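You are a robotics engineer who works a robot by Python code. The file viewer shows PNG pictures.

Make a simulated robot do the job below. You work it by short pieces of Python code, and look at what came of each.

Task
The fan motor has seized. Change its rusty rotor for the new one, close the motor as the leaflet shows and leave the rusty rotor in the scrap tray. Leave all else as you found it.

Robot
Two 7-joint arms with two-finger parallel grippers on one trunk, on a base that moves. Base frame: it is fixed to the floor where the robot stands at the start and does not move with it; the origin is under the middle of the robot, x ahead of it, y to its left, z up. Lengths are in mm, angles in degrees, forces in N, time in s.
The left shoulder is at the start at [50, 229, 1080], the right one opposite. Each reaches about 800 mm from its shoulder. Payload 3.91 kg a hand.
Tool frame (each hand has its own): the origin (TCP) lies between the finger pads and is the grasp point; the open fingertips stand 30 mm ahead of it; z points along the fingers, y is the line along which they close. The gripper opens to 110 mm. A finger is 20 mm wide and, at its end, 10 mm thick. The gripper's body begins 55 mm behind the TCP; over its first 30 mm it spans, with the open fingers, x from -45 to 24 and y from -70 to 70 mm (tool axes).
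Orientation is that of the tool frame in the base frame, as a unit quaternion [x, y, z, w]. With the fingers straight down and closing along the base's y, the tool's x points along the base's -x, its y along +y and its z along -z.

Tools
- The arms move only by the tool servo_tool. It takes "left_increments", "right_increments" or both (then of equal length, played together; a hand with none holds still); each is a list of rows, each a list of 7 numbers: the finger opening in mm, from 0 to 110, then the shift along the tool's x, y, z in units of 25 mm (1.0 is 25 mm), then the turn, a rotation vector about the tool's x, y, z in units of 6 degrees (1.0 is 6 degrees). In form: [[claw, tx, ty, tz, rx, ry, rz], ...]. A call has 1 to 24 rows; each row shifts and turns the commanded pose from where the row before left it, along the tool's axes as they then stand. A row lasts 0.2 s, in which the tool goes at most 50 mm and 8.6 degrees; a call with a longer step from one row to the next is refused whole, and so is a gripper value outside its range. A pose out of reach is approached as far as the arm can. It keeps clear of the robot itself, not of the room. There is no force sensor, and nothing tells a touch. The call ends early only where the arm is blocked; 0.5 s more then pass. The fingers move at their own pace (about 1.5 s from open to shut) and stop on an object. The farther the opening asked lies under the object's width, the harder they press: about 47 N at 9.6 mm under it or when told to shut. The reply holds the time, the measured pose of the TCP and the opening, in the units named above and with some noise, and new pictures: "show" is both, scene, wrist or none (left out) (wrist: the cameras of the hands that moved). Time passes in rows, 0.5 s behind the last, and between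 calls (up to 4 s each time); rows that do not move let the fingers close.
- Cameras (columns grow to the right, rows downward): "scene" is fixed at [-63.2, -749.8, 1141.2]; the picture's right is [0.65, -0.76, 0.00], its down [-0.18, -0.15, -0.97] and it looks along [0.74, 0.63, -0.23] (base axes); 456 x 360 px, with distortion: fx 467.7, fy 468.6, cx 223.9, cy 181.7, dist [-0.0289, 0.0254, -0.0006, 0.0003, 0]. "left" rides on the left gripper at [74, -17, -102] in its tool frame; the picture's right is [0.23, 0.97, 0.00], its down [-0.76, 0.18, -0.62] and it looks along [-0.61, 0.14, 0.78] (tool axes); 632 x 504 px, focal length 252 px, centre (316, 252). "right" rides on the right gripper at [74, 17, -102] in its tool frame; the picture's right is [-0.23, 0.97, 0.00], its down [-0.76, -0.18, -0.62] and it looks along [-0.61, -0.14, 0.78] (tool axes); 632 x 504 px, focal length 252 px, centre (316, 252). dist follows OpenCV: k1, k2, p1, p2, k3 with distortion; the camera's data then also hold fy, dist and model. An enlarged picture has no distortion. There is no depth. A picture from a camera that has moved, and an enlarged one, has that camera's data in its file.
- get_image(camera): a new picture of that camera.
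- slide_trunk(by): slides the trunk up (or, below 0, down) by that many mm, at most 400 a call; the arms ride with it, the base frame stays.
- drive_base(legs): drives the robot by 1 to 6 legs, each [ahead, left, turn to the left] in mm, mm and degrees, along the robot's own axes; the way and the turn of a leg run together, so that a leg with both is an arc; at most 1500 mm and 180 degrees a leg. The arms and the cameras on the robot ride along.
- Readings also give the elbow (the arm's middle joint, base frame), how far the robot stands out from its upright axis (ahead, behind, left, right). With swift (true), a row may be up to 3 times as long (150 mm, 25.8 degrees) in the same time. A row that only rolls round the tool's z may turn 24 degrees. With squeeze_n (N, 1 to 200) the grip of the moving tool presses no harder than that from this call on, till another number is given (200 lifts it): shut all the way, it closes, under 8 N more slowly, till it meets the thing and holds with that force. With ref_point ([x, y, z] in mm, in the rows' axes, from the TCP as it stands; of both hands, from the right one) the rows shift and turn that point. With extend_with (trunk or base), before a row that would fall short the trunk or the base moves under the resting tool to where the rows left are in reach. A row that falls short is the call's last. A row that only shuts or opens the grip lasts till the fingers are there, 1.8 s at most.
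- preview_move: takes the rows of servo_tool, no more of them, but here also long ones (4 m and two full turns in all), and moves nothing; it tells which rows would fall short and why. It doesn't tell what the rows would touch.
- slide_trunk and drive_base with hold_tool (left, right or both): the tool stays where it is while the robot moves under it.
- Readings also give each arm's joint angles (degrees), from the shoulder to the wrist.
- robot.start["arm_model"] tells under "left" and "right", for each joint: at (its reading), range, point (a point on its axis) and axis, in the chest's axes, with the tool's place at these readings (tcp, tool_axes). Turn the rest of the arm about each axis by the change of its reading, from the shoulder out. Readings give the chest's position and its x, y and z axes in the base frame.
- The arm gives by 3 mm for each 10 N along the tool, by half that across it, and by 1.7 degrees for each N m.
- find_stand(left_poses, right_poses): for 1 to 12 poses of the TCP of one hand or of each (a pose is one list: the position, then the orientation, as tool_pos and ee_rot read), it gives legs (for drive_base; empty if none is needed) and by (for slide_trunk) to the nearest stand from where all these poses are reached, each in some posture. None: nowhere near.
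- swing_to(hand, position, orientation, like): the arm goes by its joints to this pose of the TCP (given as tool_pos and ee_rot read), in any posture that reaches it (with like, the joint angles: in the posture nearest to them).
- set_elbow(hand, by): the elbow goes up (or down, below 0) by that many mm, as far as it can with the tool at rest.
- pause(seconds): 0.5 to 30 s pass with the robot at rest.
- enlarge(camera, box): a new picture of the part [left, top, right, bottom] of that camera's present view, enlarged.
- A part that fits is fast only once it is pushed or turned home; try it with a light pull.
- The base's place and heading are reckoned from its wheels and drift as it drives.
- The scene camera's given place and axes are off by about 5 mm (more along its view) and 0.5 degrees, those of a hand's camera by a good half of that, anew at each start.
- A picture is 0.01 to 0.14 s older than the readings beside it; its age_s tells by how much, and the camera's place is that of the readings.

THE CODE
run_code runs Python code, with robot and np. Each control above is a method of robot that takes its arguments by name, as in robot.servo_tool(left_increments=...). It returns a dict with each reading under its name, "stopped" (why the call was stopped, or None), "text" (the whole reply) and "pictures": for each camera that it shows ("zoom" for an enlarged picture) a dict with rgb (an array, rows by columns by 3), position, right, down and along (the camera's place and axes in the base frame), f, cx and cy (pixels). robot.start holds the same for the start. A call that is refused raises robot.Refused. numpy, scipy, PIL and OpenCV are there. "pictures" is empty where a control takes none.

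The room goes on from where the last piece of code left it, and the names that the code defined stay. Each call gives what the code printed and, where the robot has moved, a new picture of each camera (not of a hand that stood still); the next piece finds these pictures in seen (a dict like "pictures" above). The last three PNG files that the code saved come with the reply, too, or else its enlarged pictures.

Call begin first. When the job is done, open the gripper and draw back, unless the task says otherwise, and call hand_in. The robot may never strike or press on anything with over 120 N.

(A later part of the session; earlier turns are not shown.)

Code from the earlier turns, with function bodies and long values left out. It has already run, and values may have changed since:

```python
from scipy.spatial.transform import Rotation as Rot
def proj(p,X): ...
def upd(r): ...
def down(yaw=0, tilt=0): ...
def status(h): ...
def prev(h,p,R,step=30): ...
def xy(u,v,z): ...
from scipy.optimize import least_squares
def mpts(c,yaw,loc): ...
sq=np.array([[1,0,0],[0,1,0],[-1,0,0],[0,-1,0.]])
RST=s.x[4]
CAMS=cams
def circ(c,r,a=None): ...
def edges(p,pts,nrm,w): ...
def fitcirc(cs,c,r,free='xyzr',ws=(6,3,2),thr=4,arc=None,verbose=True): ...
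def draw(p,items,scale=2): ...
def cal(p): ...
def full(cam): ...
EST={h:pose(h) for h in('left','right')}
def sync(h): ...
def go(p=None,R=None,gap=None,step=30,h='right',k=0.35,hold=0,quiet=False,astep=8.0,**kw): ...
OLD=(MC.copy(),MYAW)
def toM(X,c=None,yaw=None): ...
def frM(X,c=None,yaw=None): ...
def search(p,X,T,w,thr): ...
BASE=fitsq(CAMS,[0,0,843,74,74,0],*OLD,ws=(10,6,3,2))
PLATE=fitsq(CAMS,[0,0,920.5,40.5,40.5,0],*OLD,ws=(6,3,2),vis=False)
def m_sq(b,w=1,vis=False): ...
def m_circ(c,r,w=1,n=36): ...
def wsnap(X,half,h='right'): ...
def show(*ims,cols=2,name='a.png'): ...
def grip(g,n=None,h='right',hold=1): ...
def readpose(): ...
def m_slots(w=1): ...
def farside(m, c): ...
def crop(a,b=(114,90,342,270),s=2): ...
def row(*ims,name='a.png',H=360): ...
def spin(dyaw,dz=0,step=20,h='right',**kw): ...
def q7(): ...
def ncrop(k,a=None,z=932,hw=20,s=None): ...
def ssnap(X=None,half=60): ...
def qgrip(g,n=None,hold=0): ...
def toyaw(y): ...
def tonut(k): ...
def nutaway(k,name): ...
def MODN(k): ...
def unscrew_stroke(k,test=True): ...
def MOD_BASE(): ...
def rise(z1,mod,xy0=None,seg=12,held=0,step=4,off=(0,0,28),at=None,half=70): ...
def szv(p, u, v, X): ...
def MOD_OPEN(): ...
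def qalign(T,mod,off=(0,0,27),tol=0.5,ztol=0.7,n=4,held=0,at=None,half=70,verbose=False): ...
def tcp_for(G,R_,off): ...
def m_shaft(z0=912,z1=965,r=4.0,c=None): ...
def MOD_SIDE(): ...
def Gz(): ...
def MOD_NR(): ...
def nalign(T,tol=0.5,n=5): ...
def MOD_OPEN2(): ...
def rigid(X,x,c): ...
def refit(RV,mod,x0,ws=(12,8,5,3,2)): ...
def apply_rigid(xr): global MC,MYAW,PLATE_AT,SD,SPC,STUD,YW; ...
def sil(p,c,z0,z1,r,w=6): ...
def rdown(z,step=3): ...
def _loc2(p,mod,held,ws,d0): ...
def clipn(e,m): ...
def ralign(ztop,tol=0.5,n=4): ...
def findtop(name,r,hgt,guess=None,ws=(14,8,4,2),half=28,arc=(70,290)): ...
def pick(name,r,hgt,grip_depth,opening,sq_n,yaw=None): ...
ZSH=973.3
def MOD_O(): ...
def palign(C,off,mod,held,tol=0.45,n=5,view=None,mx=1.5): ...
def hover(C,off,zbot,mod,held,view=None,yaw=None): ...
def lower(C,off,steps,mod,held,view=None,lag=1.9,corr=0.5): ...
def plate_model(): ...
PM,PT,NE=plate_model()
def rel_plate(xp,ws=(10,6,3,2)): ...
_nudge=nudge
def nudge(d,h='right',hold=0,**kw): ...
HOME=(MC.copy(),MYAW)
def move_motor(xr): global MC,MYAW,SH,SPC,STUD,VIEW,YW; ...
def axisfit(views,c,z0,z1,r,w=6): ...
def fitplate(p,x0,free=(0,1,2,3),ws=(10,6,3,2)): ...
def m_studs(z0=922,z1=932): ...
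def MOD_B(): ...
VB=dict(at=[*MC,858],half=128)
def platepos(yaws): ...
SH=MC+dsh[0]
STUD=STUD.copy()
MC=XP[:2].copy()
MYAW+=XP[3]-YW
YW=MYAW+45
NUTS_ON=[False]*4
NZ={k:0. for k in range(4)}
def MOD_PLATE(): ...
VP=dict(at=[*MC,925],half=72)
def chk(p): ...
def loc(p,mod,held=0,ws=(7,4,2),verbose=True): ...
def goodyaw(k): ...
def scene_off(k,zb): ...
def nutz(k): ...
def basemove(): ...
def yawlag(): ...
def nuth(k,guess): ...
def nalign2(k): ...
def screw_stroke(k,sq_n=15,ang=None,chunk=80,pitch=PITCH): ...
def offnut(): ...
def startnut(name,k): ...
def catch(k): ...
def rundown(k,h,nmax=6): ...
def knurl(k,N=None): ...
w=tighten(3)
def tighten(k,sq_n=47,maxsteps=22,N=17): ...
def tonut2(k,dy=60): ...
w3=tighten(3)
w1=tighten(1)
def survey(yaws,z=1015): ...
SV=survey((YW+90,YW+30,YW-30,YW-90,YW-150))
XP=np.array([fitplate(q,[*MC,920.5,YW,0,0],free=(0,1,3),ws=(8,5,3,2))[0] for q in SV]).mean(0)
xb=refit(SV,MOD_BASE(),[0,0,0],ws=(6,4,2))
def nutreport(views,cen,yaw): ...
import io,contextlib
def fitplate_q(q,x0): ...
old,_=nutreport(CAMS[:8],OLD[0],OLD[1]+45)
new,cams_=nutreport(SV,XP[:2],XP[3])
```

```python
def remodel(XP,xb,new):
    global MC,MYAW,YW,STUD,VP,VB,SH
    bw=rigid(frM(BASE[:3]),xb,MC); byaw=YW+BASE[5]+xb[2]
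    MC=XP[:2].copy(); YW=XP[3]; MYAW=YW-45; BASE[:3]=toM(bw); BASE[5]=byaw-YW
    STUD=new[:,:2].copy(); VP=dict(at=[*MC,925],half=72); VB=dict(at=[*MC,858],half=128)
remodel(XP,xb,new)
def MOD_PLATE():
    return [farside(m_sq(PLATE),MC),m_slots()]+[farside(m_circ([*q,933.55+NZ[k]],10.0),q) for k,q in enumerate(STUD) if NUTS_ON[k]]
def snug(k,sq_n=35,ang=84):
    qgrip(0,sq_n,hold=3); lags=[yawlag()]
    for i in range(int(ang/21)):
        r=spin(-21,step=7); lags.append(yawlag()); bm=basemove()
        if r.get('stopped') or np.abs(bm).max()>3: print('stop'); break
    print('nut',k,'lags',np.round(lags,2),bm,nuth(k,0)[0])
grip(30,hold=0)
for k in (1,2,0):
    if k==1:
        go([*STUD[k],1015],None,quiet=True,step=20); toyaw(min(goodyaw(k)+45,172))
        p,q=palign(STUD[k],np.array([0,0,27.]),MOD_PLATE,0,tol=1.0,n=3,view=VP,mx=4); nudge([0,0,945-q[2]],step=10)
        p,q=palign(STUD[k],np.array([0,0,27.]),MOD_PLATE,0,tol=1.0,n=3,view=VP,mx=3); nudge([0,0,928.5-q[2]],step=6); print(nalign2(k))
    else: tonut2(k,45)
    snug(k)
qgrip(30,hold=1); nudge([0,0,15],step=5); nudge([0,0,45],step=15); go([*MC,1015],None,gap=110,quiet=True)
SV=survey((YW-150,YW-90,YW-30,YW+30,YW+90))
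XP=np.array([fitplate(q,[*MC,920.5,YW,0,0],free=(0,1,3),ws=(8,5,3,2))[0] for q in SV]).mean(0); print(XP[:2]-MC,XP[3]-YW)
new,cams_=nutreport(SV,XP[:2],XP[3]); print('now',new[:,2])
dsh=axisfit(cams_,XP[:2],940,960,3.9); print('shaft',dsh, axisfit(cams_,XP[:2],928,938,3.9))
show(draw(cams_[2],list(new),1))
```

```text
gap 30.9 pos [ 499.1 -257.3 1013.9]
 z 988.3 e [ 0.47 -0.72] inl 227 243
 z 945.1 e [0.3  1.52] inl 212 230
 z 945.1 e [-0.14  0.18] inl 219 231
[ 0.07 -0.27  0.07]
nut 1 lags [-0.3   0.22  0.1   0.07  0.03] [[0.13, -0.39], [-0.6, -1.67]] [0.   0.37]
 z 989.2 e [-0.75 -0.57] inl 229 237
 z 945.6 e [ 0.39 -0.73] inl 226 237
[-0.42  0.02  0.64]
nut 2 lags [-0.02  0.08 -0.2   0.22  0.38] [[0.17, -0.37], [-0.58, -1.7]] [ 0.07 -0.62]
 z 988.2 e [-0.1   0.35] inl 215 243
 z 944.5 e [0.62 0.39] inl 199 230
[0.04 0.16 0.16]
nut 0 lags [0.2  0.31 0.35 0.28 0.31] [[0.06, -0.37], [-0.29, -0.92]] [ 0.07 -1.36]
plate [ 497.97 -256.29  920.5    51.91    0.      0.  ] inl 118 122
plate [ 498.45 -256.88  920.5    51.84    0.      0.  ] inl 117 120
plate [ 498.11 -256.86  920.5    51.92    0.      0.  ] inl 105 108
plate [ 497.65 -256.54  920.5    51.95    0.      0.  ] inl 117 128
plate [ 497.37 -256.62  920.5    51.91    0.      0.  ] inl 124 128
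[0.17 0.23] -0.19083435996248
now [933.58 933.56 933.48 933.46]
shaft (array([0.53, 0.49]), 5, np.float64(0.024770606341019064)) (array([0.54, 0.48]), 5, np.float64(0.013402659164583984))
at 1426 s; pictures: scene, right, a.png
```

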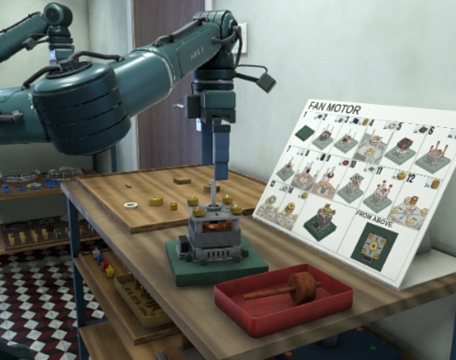

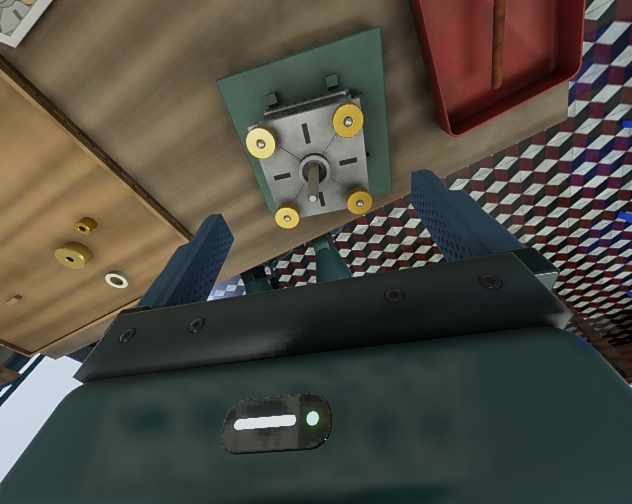

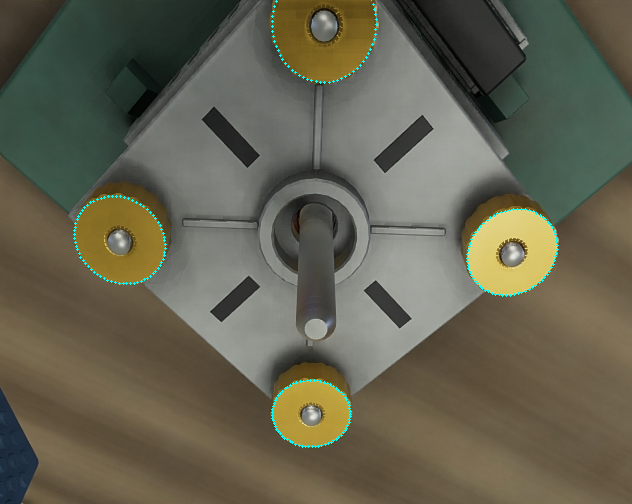

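```python
remodel(XP,np.zeros(3),new); SREF=ssnap([*MC,850],90)
grip(30,hold=0)
for k in (1,0):
    if k==1:
        go([*STUD[k],1015],None,quiet=True,step=20); toyaw(min(goodyaw(k)+45,172))
        p,q=palign(STUD[k],np.array([0,0,27.]),MOD_PLATE,0,tol=1.0,n=3,view=VP,mx=4); nudge([0,0,945-q[2]],step=10)
        p,q=palign(STUD[k],np.array([0,0,27.]),MOD_PLATE,0,tol=1.0,n=3,view=VP,mx=3); nudge([0,0,928.5-q[2]],step=6); print(nalign2(k))
    else: tonut2(k,45)
    snug(k,47,105)
qgrip(30,hold=1); nudge([0,0,15],step=5); nudge([0,0,45],step=15); go([*MC,1015],None,gap=110,quiet=True)
SV=survey((YW-150,YW-90,YW-30,YW+30,YW+90,YW))
XP=np.array([fitplate(q,[*MC,920.5,YW,0,0],free=(0,1,3),ws=(8,5,3,2))[0] for q in SV]).mean(0); print(XP[:2]-MC,XP[3]-YW)
xb=refit(SV,MOD_BASE(),[0,0,0],ws=(6,4,2))
new,cams_=nutreport(SV,XP[:2],XP[3]); print('now',new[:,2])
dsh=axisfit(cams_,XP[:2],940,960,3.9); print('shaft',dsh)
bi=fitcirc(cams_,[*XP[:2],928.3],9.6,ws=(4,2)); bo=fitcirc(cams_,[*XP[:2],928.3],12.5,ws=(4,2),arc=(90,270))
remodel(XP,xb,new); SH=MC+dsh[0]
show(draw(cams_[-1],[bi,bo],1))
```

```text
gap 32.7 pos [ 496.9 -257.3 1014.7]
 z 987.7 e [1.03 0.18] inl 231 239
 z 988.6 e [-0.37  0.34] inl 231 240
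 z 944.3 e [0.07 0.43] inl 206 225
[-0.03  0.4  -0.5 ]
nut 1 lags [0.   0.4  0.28 0.61 0.66 0.89] [[-0.02, -0.04], [-0.01, -0.05]] [-0.15  0.22]
 z 987.8 e [-0.24  0.26] inl 215 243
 z 943.6 e [-0.76 -0.81] inl 201 226
 z 943.9 e [-0.1 -0.2] inl 207 230
[-0.09 -0.33 -0.61]
nut 0 lags [-0.13  0.13 -0.05  0.43  0.67  0.11] [[0.01, -0.06], [0.02, 0.01]] [ 0.45 -0.98]
plate [ 497.06 -256.98  920.5    51.93    0.      0.  ] inl 115 125
plate [ 496.98 -257.02  920.5    51.85    0.      0.  ] inl 114 119
plate [ 497.36 -256.69  920.5    51.88    0.      0.  ] inl 106 108
plate [ 498.64 -256.57  920.5    51.88    0.      0.  ] inl 117 126
plate [ 498.06 -256.7   920.5    51.85    0.      0.  ] inl 119 126
plate [ 497.74 -256.97  920.5    51.93    0.      0.  ] inl 117 121
[-0.27 -0.18] -0.019118670855910125
[ 0.26 -0.09  0.17] 208 0.7451923076923077
now [933.57 933.54 933.49 933.46]
shaft (array([0.52, 0.49]), 6, np.float64(0.02992560121630385))
circle [ 497.66 -256.83  927.68    9.81] n 376 inl 0.99
circle [ 497.61 -256.85  927.64   12.46] n 282 inl 0.94
at 1469 s; pictures: scene, right, a.png
```

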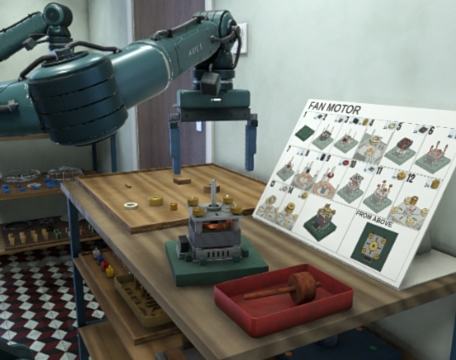

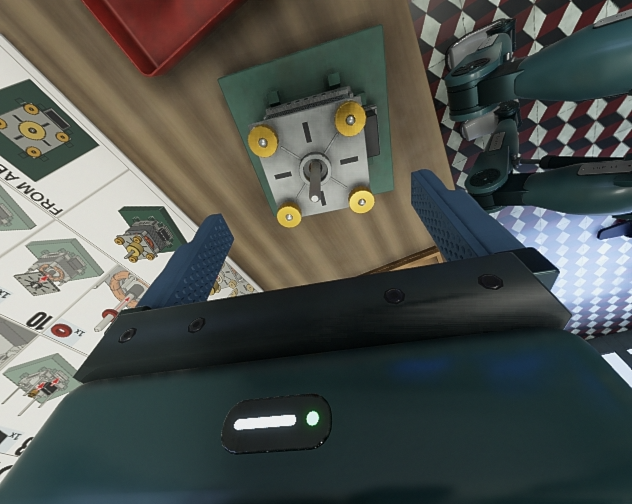

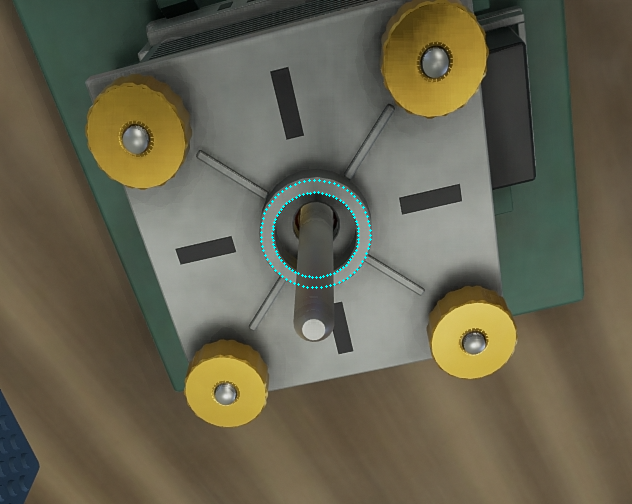

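```python
t,i0,i1=pick('bush',8.55,16,7,30,14)
OFFP=np.array([t[0],t[1]*0.5,t[2]+16])
p,q=hover(SH,OFFP,ZSH+3,MOD_PLATE,9,view=VP)
s_=ssnap([*MC,975],30)
print('part',sil(s_,SH,q[2]+2,q[2]+7,8.6,5)[:2],'shaft',sil(s_,SH,945,965,3.9,5)[:2])
row(i1,crop(s_),wsnap([*MC,972],22),H=320)
```

```text
found [-2.25 -0.54]
 e [ 0.91  0.38 -2.47]
 e [ 0.23 -0.24 -0.6 ]
 e [ 0.45 -0.08 -0.21]
gap 16.9 pos [667.3  18.  868.4]
top at tool z 23.23
in hand top [-0.05 -0.24 23.23] r 8.55
 z 984.9 e [0.93 0.21] inl 148 156
 z 975.9 e [-0.11  1.44] inl 147 155
 z 975.4 e [-0.38  0.13] inl 150 155
part (np.float64(0.621929097048985), np.float64(8.73846166330364)) shaft (np.float64(0.38354172785155716), np.float64(3.9000951895421623))
at 1487 s; pictures: scene, right, a.png
```

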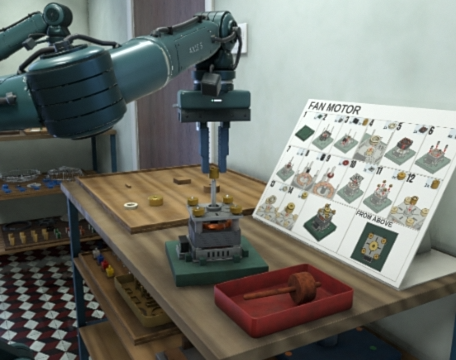

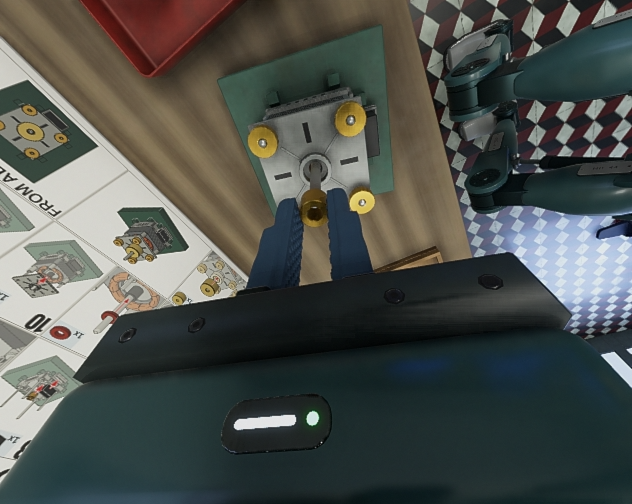

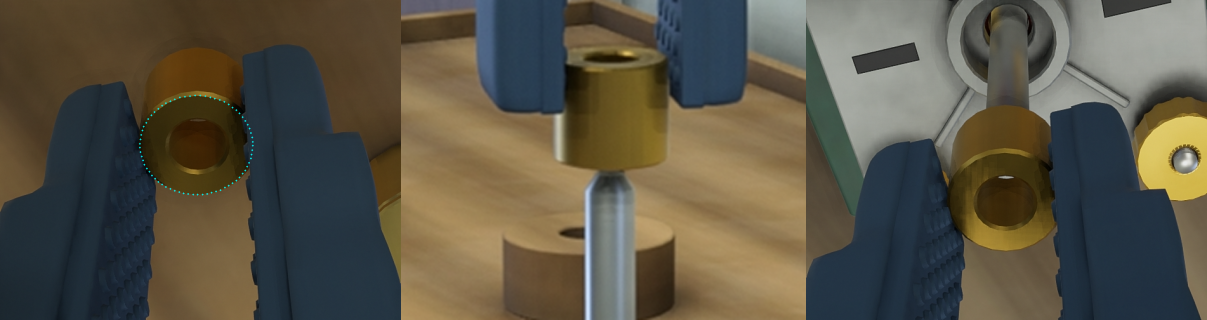

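```python
p,q,zc=lower(SH,OFFP,[2.5,2.5,2.5,3,5,7,8,8],MOD_PLATE,9,view=VP,lag=2.2)
assert q[2]-zc<2.2
CB=MC+0.45*(SH-MC)
nudge([0,0,930.5-q[2]],step=3)
p,q=palign(CB,OFFP,MOD_PLATE,9,view=VP,tol=0.3,n=4,mx=0.7)
p,q,zc=lower(CB,OFFP,[2,2,2,2,1.5,1.5,1],MOD_PLATE,9,view=VP,lag=1.8)
row(crop(ssnap([*MC,930],30)),wsnap([*MC,930],24),H=320)
```

```text
cmd 972.9 z 973.0 e [-0.64 -0.22] inl 145 gap 16.9
 cmd 970.5 z 970.5 e [-0.69 -0.19] inl 147 gap 16.9
 cmd 968.0 z 967.8 e [-0.75 -0.12] inl 147 gap 16.9
 cmd 964.9 z 965.0 e [-0.66 -0.12] inl 141 gap 16.9
 cmd 959.9 z 959.9 e [ 0.78 -0.13] inl 146 gap 16.9
 cmd 952.9 z 953.0 e [ 0.06 -0.08] inl 145 gap 16.9
 cmd 944.9 z 944.9 e [-0.47 -0.44] inl 140 gap 16.9
 cmd 936.9 z 936.5 e [ 0.44 -0.54] inl 131 gap 16.9
 z 931.1 e [-0.16 -0.4 ] inl 127 138
 z 931.1 e [-0.19 -0.36] inl 126 138
 z 930.9 e [0.61 0.36] inl 120 134
 z 930.8 e [-0.15 -0.31] inl 123 138
 cmd 928.8 z 929.2 e [-0.71  0.37] inl 120 gap 16.9
 cmd 926.9 z 927.0 e [-0.15 -0.45] inl 124 gap 16.9
 cmd 924.9 z 924.9 e [-0.17 -0.18] inl 128 gap 16.9
 cmd 922.9 z 923.6 e [-0.22 -0.15] inl 125 gap 16.9
 cmd 921.6 z 922.4 e [0.47 0.42] inl 123 gap 16.9
 cmd 920.4 z 920.8 e [-0.11 -0.05] inl 128 gap 16.9
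 cmd 919.5 z 920.8 e [-0.02  0.01] inl 123 gap 16.9
at 1501 s; pictures: scene, right, a.png
```

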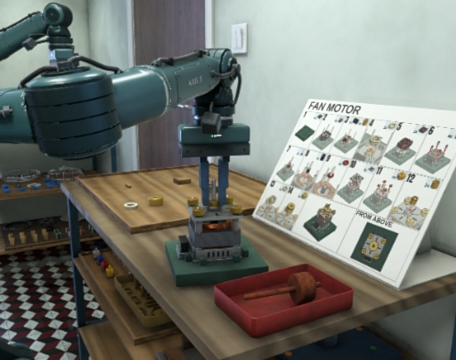

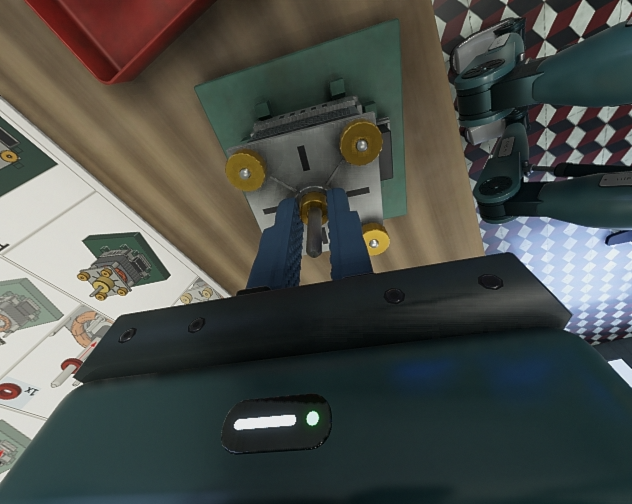

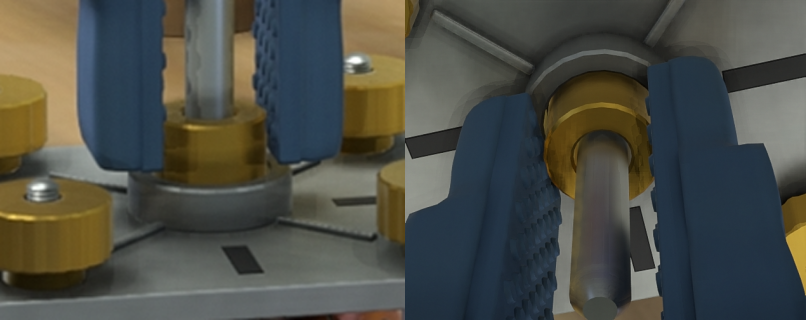

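```python
nudge([0,0,0.8]); grip(28,hold=2)
nudge([0,0,12],step=4); nudge([0,0,42],step=12)
pa=loc(wsnap([*MC,928],60),MOD_PLATE()); EST['right']=(pa['tp'],EST['right'][1])
toyaw(YW-90); pb=loc(wsnap([*MC,928],60),MOD_PLATE()); toyaw(YW)
bu2=fitcirc([pa,pb],[*MC,936.6],8.5,ws=(4,2),arc=(-100,100)); print(bu2[:2]-MC)
SH=MC+axisfit([pa,pb],MC,945,962,3.9)[0]; print(SH-MC)
t,i0,i1=pick('felt',15.9,8,6.3,44,10)
OFFP=np.array([t[0],t[1]*0.5,t[2]+8])
p,q=hover(bu2[:2],OFFP,ZSH+3,MOD_PLATE,16,view=VP)
row(draw(pa,[bu2],1),i1,crop(ssnap([*MC,975],30)),H=320)
```

```text
gap 27.6 pos [ 497.  -256.4  958.4]
loc tp [ 496.61 -256.88 1012.54] vs reading [ 0.49 -0.32  0.27] inl 161 / 171 tilt [-0.03 -0.21]
loc tp [ 497.65 -256.96 1013.49] vs reading [-0.53  0.66 -1.37] inl 166 / 172 tilt [-0.32  0.06]
circle [ 497.56 -256.64  936.43    8.73] n 111 inl 0.69
[-0.08  0.18]
[0.45 0.37]
found [-1.49  0.51]
 e [-0.07  0.66 -4.03]
 e [-0.76  0.53  0.36]
 e [0.38 0.33 0.11]
gap 30.7 pos [610.1 104.9 860. ]
top at tool z 23.56
in hand top [-0.54 -0.05 23.56] r 15.90
 z 983.2 e [-0.86 -1.46] inl 133 146
 z 983.1 e [-0.21  0.16] inl 130 139
 z 976.9 e [0.63 0.61] inl 122 132
 z 976.7 e [0.39 0.38] inl 127 135
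 z 977.6 e [-0.29 -0.41] inl 128 140
 z 977.7 e [-0.3  -0.37] inl 131 140
 z 976.8 e [-0.13  1.2 ] inl 132 138
at 1527 s; pictures: scene, right, a.png
```

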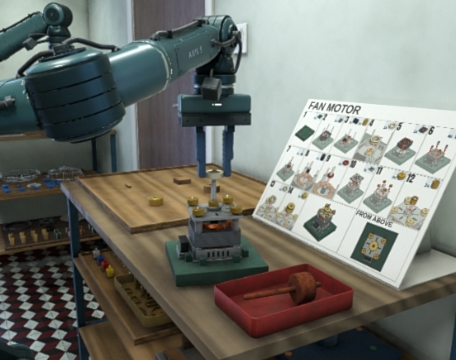

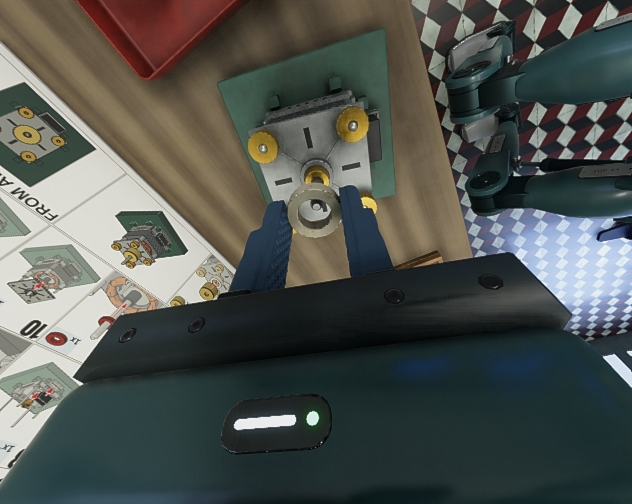

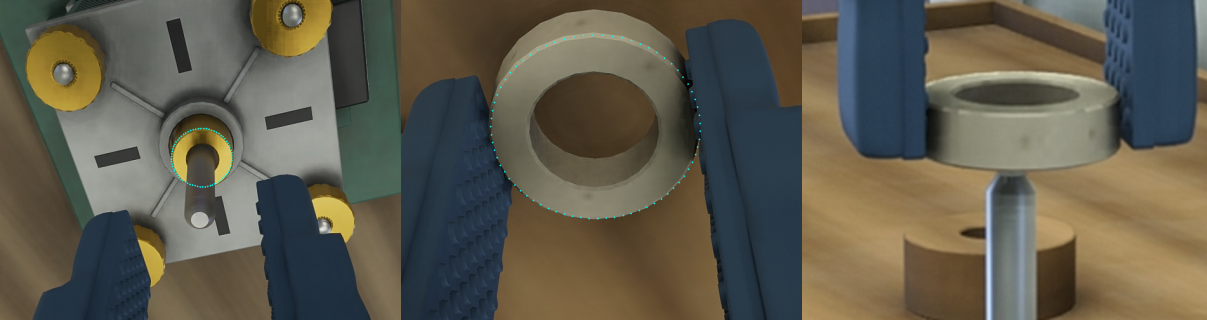

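```python
CF=(bu2[:2]+MC+0.5*(SH-MC))/2
p,q,zc=lower(CF,OFFP,[6,10,10,q[2]-26-939.5],MOD_PLATE,16,view=VP,lag=2.3)
p,q=palign(CF,OFFP,MOD_PLATE,16,view=VP,tol=0.35,n=6,mx=0.8)
s_=ssnap([*MC,938],30); print('felt',sil(s_,CF,q[2]+2,q[2]+5,15.9,4)[:2],'bush',sil(s_,CF,930,934,8.7,4)[:2])
a=crop(s_)
p,q,zc=lower(CF,OFFP,[2,2,2,2,2,1.5,1],MOD_PLATE,16,view=VP,lag=1.8)
row(a,crop(ssnap([*MC,930],30)),wsnap([*MC,932],26),H=300)
```

```text
cmd 970.8 z 970.5 e [0.26 0.37] inl 121 gap 30.7
 cmd 960.7 z 960.1 e [-0.51 -0.3 ] inl 117 gap 30.7
 cmd 950.5 z 951.2 e [ 0.33 -0.05] inl 117 gap 30.7
 cmd 939.4 z 939.0 e [1.14 0.3 ] inl 90 gap 30.7
 z 939.0 e [1.15 0.3 ] inl 90 98
 z 939.0 e [ 0.03 -0.45] inl 92 105
 z 939.8 e [-0.63  0.32] inl 94 105
 z 940.1 e [0.86 0.27] inl 92 100
 z 938.9 e [-0.7   0.25] inl 94 106
 z 938.9 e [-0.65  0.3 ] inl 97 106
felt (np.float64(-0.13969057978703345), np.float64(15.89987007497066)) bush (np.float64(-0.1400125828534725), np.float64(8.910001883780401))
 cmd 936.9 z 938.0 e [-0.03 -0.46] inl 94 gap 30.7
 cmd 935.2 z 935.4 e [ 0.03 -0.5 ] inl 95 gap 30.7
 cmd 933.3 z 934.1 e [-0.37 -0.11] inl 90 gap 30.7
 cmd 931.5 z 931.4 e [0.56 0.62] inl 106 gap 30.7
 cmd 929.5 z 930.3 e [0.59 0.63] inl 105 gap 30.7
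 cmd 928.2 z 928.7 e [ 0.08 -0.41] inl 105 gap 30.7
 cmd 927.4 z 927.6 e [-0.   -0.43] inl 108 gap 30.7
at 1538 s; pictures: scene, right, a.png
```

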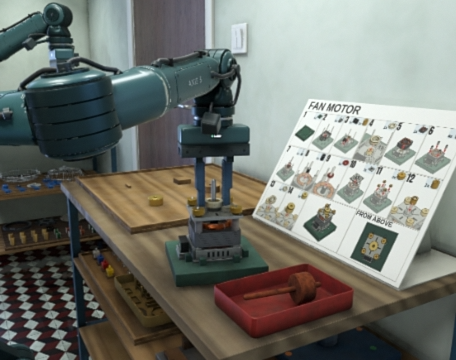

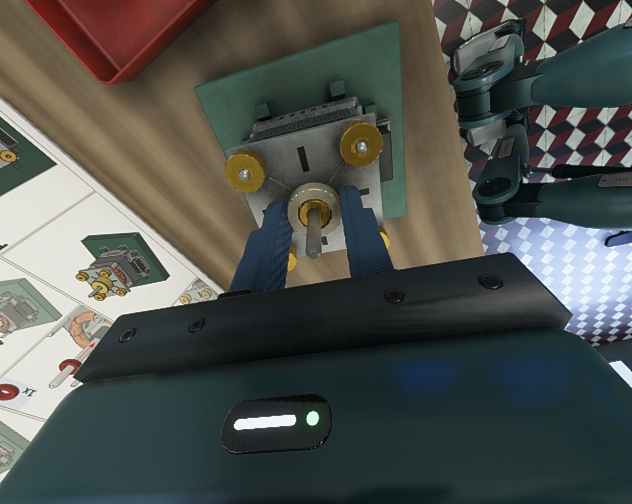

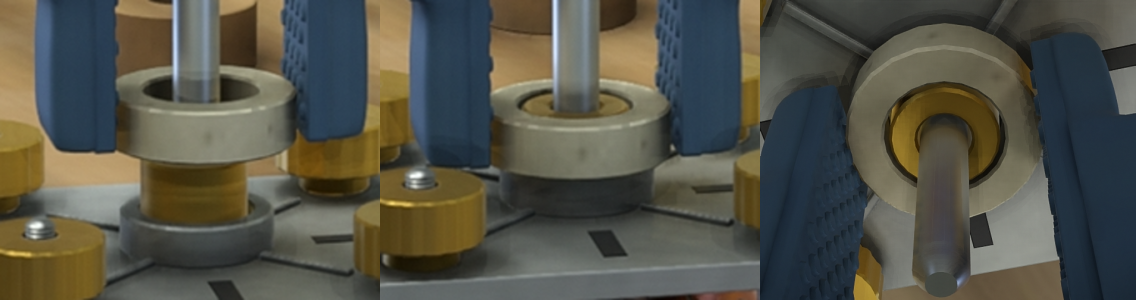

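```python
grip(43,hold=2)
nudge([0,0,12],step=4); nudge([0,0,42],step=12)
pa=loc(wsnap([*MC,928],60),MOD_PLATE()); EST['right']=(pa['tp'],EST['right'][1])
toyaw(YW-90); pb=loc(wsnap([*MC,928],60),MOD_PLATE()); toyaw(YW)
f2=fitcirc([pa,pb],[*MC,936],15.9,free='xyz',ws=(6,4,2),arc=(80,280)); print(f2[:2]-MC)
SH=MC+axisfit([pa,pb],MC,945,962,3.9)[0]; print(SH-MC)
t,i0,i1=pick('cap',18.2,18,12,50,18)
OFFP=np.array([t[0],t[1]*0.5,t[2]+18])
CC=(SH+f2[:2])/2
p,q=hover(CC,OFFP,ZSH+3,MOD_PLATE,19,view=VP)
row(draw(pa,[f2],1),i1,crop(ssnap([*MC,975],30)),H=320)
```

```text
gap 42.5 pos [ 497.2 -256.6  958.7]
loc tp [ 498.33 -257.02 1013.24] vs reading [-0.23 -0.4  -0.83] inl 161 / 172 tilt [-0.12 -0.1 ]
loc tp [ 497.93 -258.03 1012.4 ] vs reading [-0.04  0.36 -0.25] inl 168 / 177 tilt [-0.13 -0.04]
circle [ 497.18 -256.82  936.25   15.9 ] n 107 inl 0.97
[-0.46  0.01]
[0.42 0.34]
found [-0.43  1.72]
 e [-0.53 -1.55 -1.75]
 e [-0.02  0.3  -0.67]
 e [ 0.31  0.39 -0.3 ]
gap 36.0 pos [671.8  84.8 865.1]
top at tool z 18.36
in hand top [-0.4  -0.23 18.36] r 18.20
 z 984.2 e [-0.9   0.64] inl 118 124
 z 984.0 e [-0.35  0.03] inl 123 127
 z 976.4 e [-0.9   0.64] inl 111 117
 z 976.5 e [-0.92  0.59] inl 111 118
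 z 976.5 e [-0.25 -0.17] inl 115 118
at 1565 s; pictures: scene, right, a.png
```

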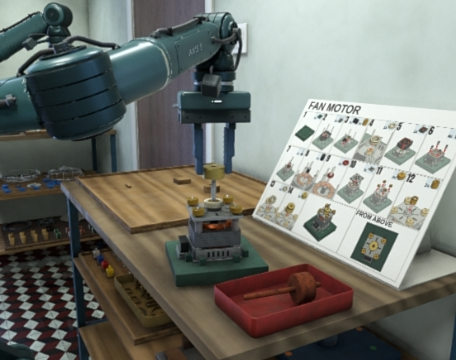

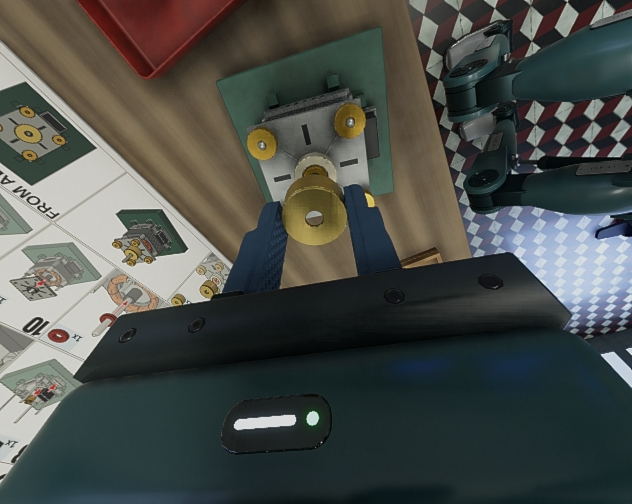

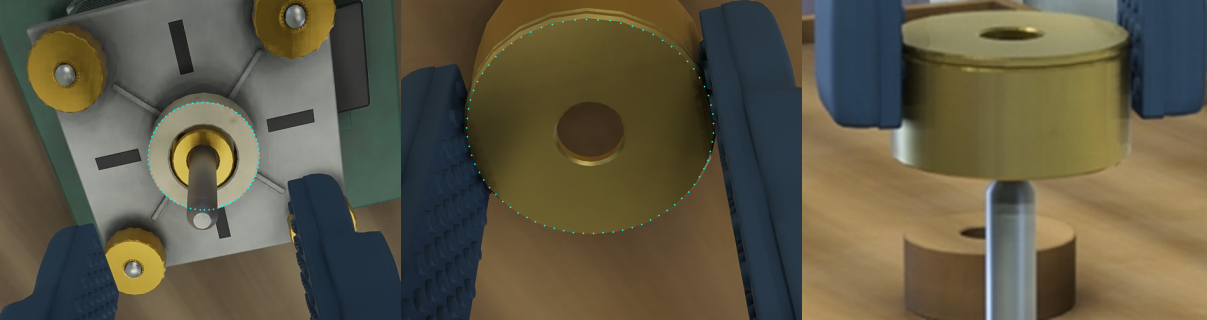

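```python
p,q,zc=lower(SH,OFFP,[7,q[2]-7-961],MOD_PLATE,19,view=VP,lag=2.3)
p,q=palign(SH,OFFP,MOD_PLATE,19,view=VP,tol=0.45,n=4,mx=0.8)
p,q,zc=lower(SH,OFFP,[2.5,2.5,2.5,3,5,q[2]-15.5-939.5],MOD_PLATE,19,view=VP,lag=2.2)
assert q[2]-zc<2.2
p,q=palign(CC,OFFP,MOD_PLATE,19,view=VP,tol=0.35,n=5,mx=0.7)
a=crop(ssnap([*MC,940],30))
p,q,zc=lower(CC,OFFP,[2,2,2,2.5,3,3,2,1.5,1.2],MOD_PLATE,19,view=VP,lag=1.8)
row(a,crop(ssnap([*MC,932],30)),wsnap([*MC,935],30),H=300)
```

```text
cmd 969.5 z 968.4 e [0.61 0.49] inl 106 gap 35.8
 cmd 960.7 z 960.8 e [ 0.94 -0.26] inl 103 gap 35.8
 z 960.8 e [ 0.94 -0.26] inl 102 110
 z 960.6 e [ 0.9  -0.19] inl 101 111
 z 960.4 e [-0.61 -0.03] inl 107 116
 z 960.4 e [0.15 0.69] inl 105 116
 cmd 957.9 z 958.2 e [0.04 0.64] inl 101 gap 35.8
 cmd 955.5 z 954.8 e [ 0.65 -0.2 ] inl 98 gap 35.8
 cmd 952.8 z 952.8 e [ 0.12 -0.52] inl 98 gap 35.8
 cmd 949.8 z 950.0 e [-0.43 -0.22] inl 102 gap 35.8
 cmd 944.9 z 945.1 e [-0.14  0.02] inl 100 gap 35.8
 cmd 939.5 z 939.0 e [-1.06  0.48] inl 88 gap 35.8
 z 939.0 e [-1.5   0.32] inl 88 99
 z 938.9 e [0.08 0.19] inl 84 95
 cmd 936.9 z 937.8 e [-0.1   0.11] inl 86 gap 35.8
 cmd 935.2 z 935.6 e [-0.1   0.17] inl 79 gap 35.8
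 cmd 933.3 z 933.3 e [-0.14  0.12] inl 83 gap 35.8
 cmd 930.8 z 930.9 e [-0.2   0.02] inl 83 gap 35.8
 cmd 927.8 z 927.3 e [-0.2  -0.06] inl 85 gap 35.8
 cmd 924.7 z 925.2 e [-0.19 -0.02] inl 84 gap 35.8
 cmd 922.8 z 923.0 e [-0.18  0.01] inl 82 gap 35.8
 cmd 921.4 z 921.5 e [0.58 0.74] inl 91 gap 35.8
 cmd 920.2 z 920.9 e [-0.07  0.1 ] inl 95 gap 35.8
at 1580 s; pictures: scene, right, a.png
```

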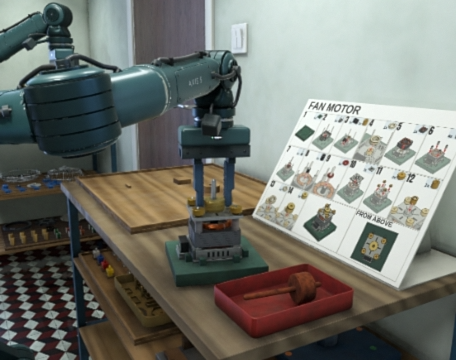

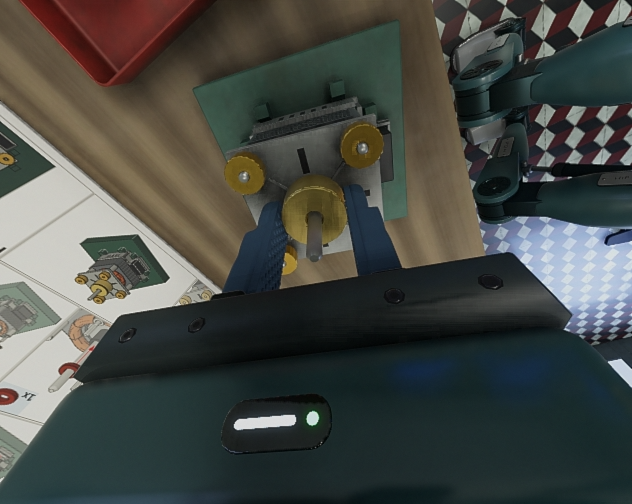

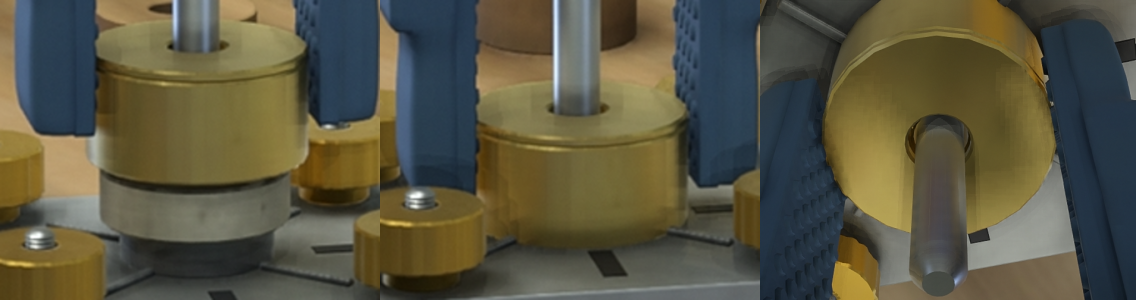

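```python
p,q,zc=lower(CC,OFFP,[1.5],MOD_PLATE,19,view=VP,lag=5)
nudge([0,0,2.0]); grip(50,hold=2)
nudge([0,0,15],step=5); nudge([0,0,42],step=12); grip(110,hold=0)
SV=survey((YW,YW-70,YW-140,YW-70,YW+10,YW+80))
XP=np.array([fitplate(q,[*MC,920.5,YW,0,0],free=(0,1,3),ws=(8,5,3,2))[0] for q in SV[:3]+SV[4:]]).mean(0)
xb=refit(SV,MOD_BASE(),[0,0,0],ws=(6,4,2))
new,cams_=nutreport(SV,XP[:2],XP[3]); print('nuts',new[:,2])
c2=fitcirc(cams_,[*XP[:2],939],18.29,ws=(6,4,2),arc=(90,270)); print('cap',c2[:2]-XP[:2],c2[2])
_,cams0=nutreport(CAMS[:8],OLD[0],OLD[1]+45); c0=fitcirc(cams0,[*OLD[0],939],18.29,ws=(6,4,2),arc=(90,270))
remodel(XP,xb,new)
print('home offset',MC-HOME[0],YW+BASE[5]-(HOME[1]+45+0.12))
row(draw(cams_[0],[c2],1),ssnap([*MC,915],75),H=440)
```

```text
cmd 918.9 z 920.9 e [-0.1   0.08] inl 93 gap 35.8
gap 49.8 pos [ 497.9 -257.5  957.5]
gap 110.0 pos [ 497.3 -257.2 1015.9]
plate [ 497.83 -256.25  920.5    51.95    0.      0.  ] inl 111 120
plate [ 497.62 -256.51  920.5    51.83    0.      0.  ] inl 113 123
plate [ 497.06 -257.01  920.5    51.82    0.      0.  ] inl 107 115
plate [ 498.34 -255.99  920.5    51.91    0.      0.  ] inl 114 119
plate [ 497.94 -255.68  920.5    51.89    0.      0.  ] inl 104 114
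[-0.28  0.43 -0.31] 227 0.9162995594713657
nuts [933.55 933.53 933.48 933.42]
circle [ 497.46 -256.69  939.66   18.14] n 340 inl 0.91
cap [-0.3 -0.4] 939.6619477353333
circle [ 516.62 -252.12  939.53   18.2 ] n 478 inl 0.95
home offset [-18.48  -0.01] 13.556914165553849
at 1596 s; pictures: scene, right, a.png
```

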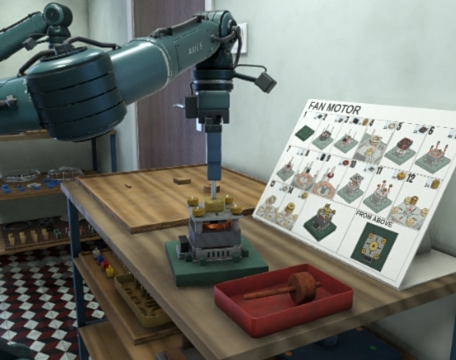

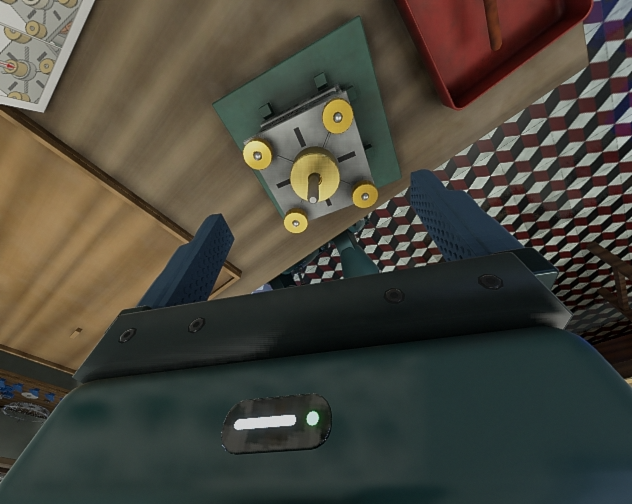

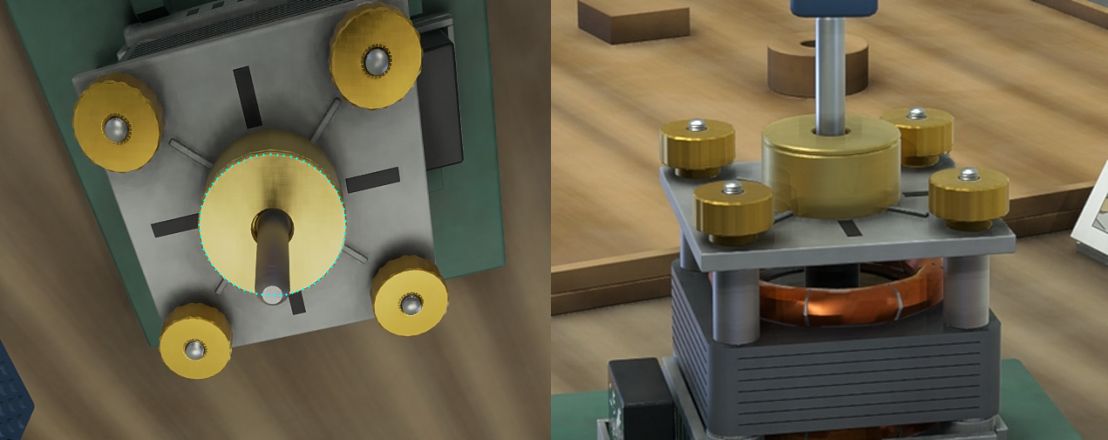

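```python
HC=HOME[0].copy(); HY=HOME[1]+45+0.12
ex=np.array([np.cos(np.radians(HY)),np.sin(np.radians(HY)),0]); ey=np.array([-ex[1],ex[0],0])
def H(a,b,z): return np.array([*HC,z])+a*ex+b*ey
def baseoff():
    c=frM(BASE[:3])[:2]-HC; return round(c@ex[:2],1),round(c@ey[:2],1),round(YW+BASE[5]-HY,1)
print(baseoff())
TIPC=np.array([-10,0,30.])
nudge([0,0,25],step=15); toyaw(HY); grip(0,20,hold=1)
RP=down(HY,-30)
go(tcp_for(H(-135,52,1010),RP,TIPC),RP,step=20,astep=6)
prev('right',tcp_for(H(-112,52,838),RP,TIPC),RP)
go(tcp_for(H(-120,52,900),RP,TIPC),RP,step=15)
go(tcp_for(H(-111,52,862),RP,TIPC),RP,step=10,hold=1)
w=cal(full('right'))
row(draw(w,[np.array([H(-111,52+s_,838) for s_ in(-10,0,10)]),m_sq(BASE)[0]],1),ssnap(H(-70,30,880),130),H=460)
```

```text
(np.float64(-14.3), np.float64(12.6), np.float64(13.6))
gap 0.4 pos [ 498.6 -256.4 1040.4]
go [ 360.97 -317.69 1030.98] err [ 0.93  0.29 -0.88] rot [-0.2  -0.15  0.04] gap 0.4 q7 -46.0
every row is in reach
go [ 372.51 -308.1   920.98] err [ 0.09  0.2  -1.98] rot [-0.2  -0.15  0.04] gap 0.4 q7 -52.6
go [ 379.43 -302.35  882.98] err [-1.33  0.25  0.02] rot [-0.2  -0.15  0.04] gap 0.4 q7 -54.1
at 1609 s; pictures: scene, right, a.png
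```

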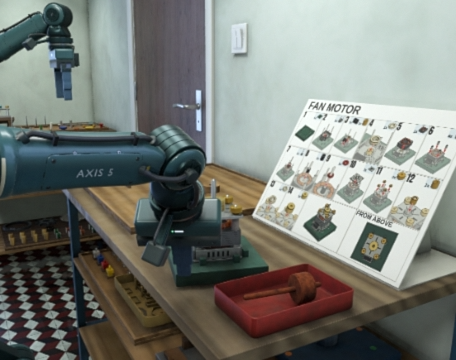

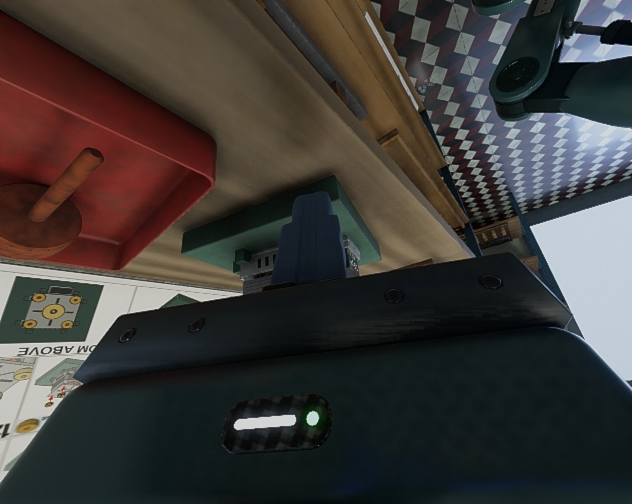

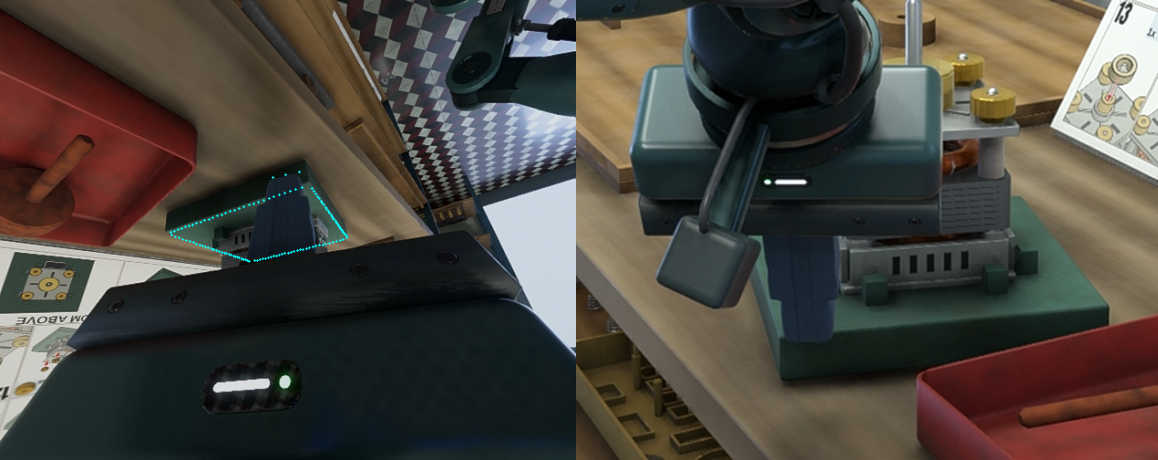

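```python
go(tcp_for(H(-111,52,838),RP,TIPC),RP,step=6,hold=1)
def tipH():
    tp,tR=readpose(); X=tp+tR.apply(TIPC)-[*HC,0]; return np.array([X@ex,X@ey,X[2]])
a0=tipH(); print(a0); cmd=a0[0]
for i in range(8):
    nudge(4*ex,step=1.5); cmd+=4; a=tipH(); print('cmd %.1f'%cmd,a,'lag %.1f'%(cmd-a[0]))
    if cmd-a[0]>7: print('too stiff'); break
row(ssnap(H(-40,0,880),130),full('right'),H=420)
```

```text
go [ 379.43 -302.35  858.98] err [ 1.47  0.85 -1.28] rot [ 0.16  0.01 -0.12] gap 0.4 q7 -55.7
[-109.25   51.6   837.5 ]
cmd -105.3 [-107.4    50.36  838.61] lag 2.1
cmd -101.3 [-102.51   50.17  837.91] lag 1.3
cmd -97.3 [-102.3    51.08  838.43] lag 5.0
cmd -93.3 [-102.49   51.57  838.11] lag 9.2
too stiff
at 1613 s; pictures: scene, right, a.png
```

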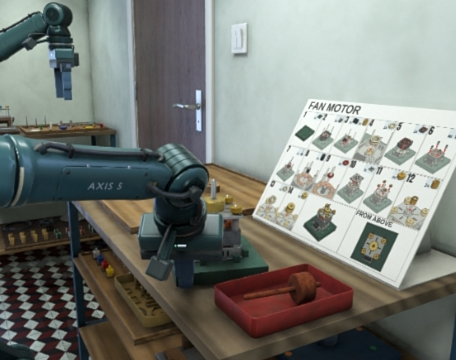

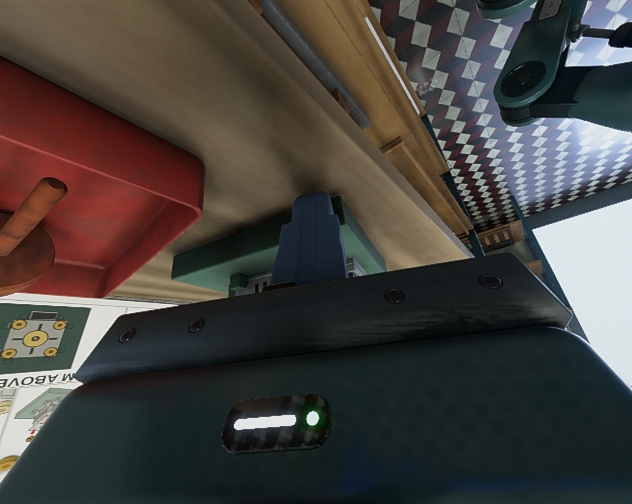

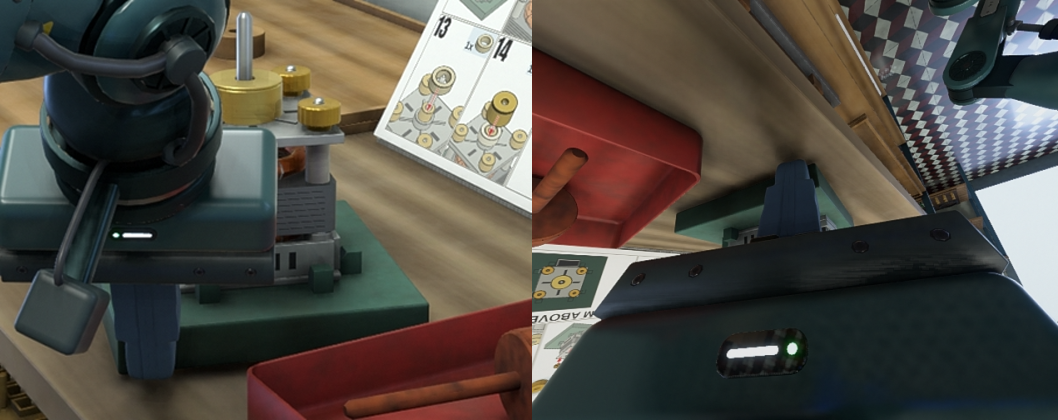

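```python
_nudge(-20*ex,step=3); sync('right')
nudge([0,0,60],step=12)
go(tcp_for(H(-135,52,1030),RP,TIPC),RP,step=20)
go([*MC,1050],down(YW),gap=110,step=20,astep=6); go([*MC,1015],down(YW),hold=2)
SV=survey((YW,YW-70,YW-140,YW-70,YW+10,YW+80,YW))
XP=np.array([fitplate_q(q,[*MC,920.5,YW,0,0])[0] for q in SV]).mean(0); print(XP[:2]-MC,XP[3]-YW,XP[2])
new,cams_=nutreport(SV,XP[:2],XP[3]); print('nuts',new[:,2])
c2=fitcirc(cams_,[*XP[:2],939],18.29,ws=(6,4,2),arc=(90,270))
print('shaft',axisfit(cams_,XP[:2],948,966,3.9))
row(cams_[0],ssnap([*MC,905],90),H=440)
```

```text
go [ 360.97 -317.69 1050.98] err [ 0.73 -0.81  1.92] rot [ 0.09  0.1  -0.01] gap 0.4 q7 -44.2
go [ 497.76 -256.29 1050.  ] err [ 1.24  0.29 -0.5 ] rot [ 0.05 -0.1  -0.08] gap 109.5 q7 -36.3
go [ 497.76 -256.29 1015.  ] err [ 0.64  0.59 -1.1 ] rot [-0.05 -0.15 -0.03] gap 109.5 q7 -35.8
[ 0.03 -0.34] 0.03212727110810221 920.0646965961623
nuts [933.58 933.53 933.5  933.44]
circle [ 497.49 -257.03  939.65   18.15] n 395 inl 0.93
shaft (array([0.49, 0.37]), 7, np.float64(0.0109740650025891))
at 1634 s; pictures: scene, right, a.png
```

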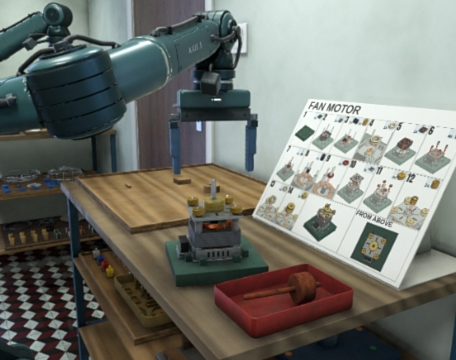

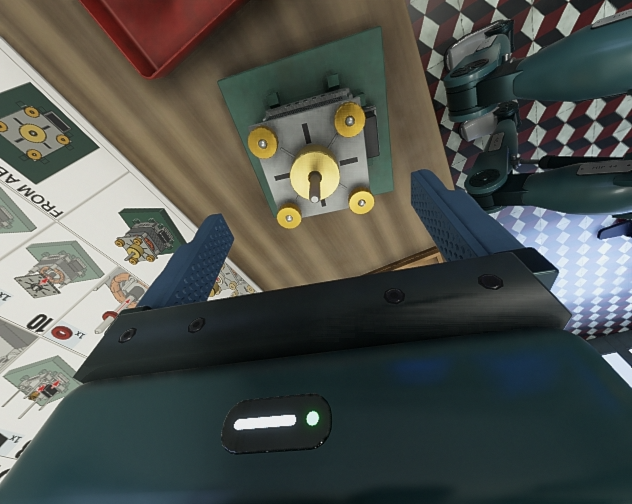

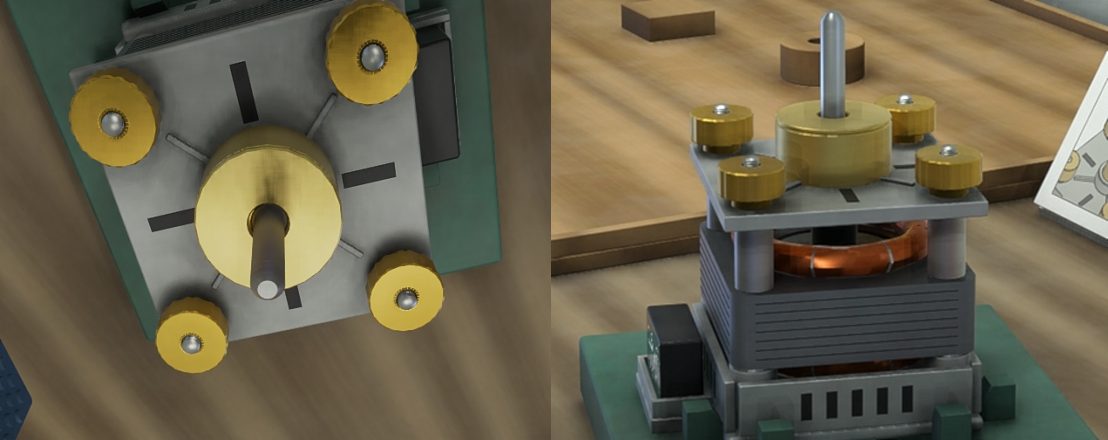

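```python
go([*MC,1080],down(YW),step=20)
go(xy(520,60,1090),down(-21),step=25)
ov=full('right')
go(xy(420,-60,1100),down(-21),step=25,hold=2)
upd(robot.pause(seconds=2)); status('right'); status('left')
row(ov,ssnap(xy(580,-130,870),230),H=480)
```

```text
go [ 497.76 -256.29 1080.  ] err [ 0.14 -0.61 -0.2 ] rot [-0.1  -0.05 -0.18] gap 109.5 q7 -37.9
go [ 506.96 -130.34 1090.  ] err [-0.46  0.44 -0.2 ] rot [ 0.    0.   -0.09] gap 109.5 q7 55.3
go [ 370.6  -206.53 1100.  ] err [-0.8  -0.27 -1.  ] rot [ 0.18 -0.27  0.15] gap 109.5 q7 49.4
right pos [ 369.7 -207.  1098.9] yaw -21.1 z [0.003, 0.004, -1.0] gap 109.5 q [127.8, 70.0, -91.6, 113.9, 117.3, -114.6, 49.4] t 1641.2
left pos [ 653.7  431.4 1100.9] yaw -21.4 z [-0.0, -0.002, -1.0] gap 110.1 q [134.1, 71.8, -102.4, 103.5, 111.1, -115.3, 34.9] t 1641.2
at 1641 s; pictures: scene, right, a.png
```

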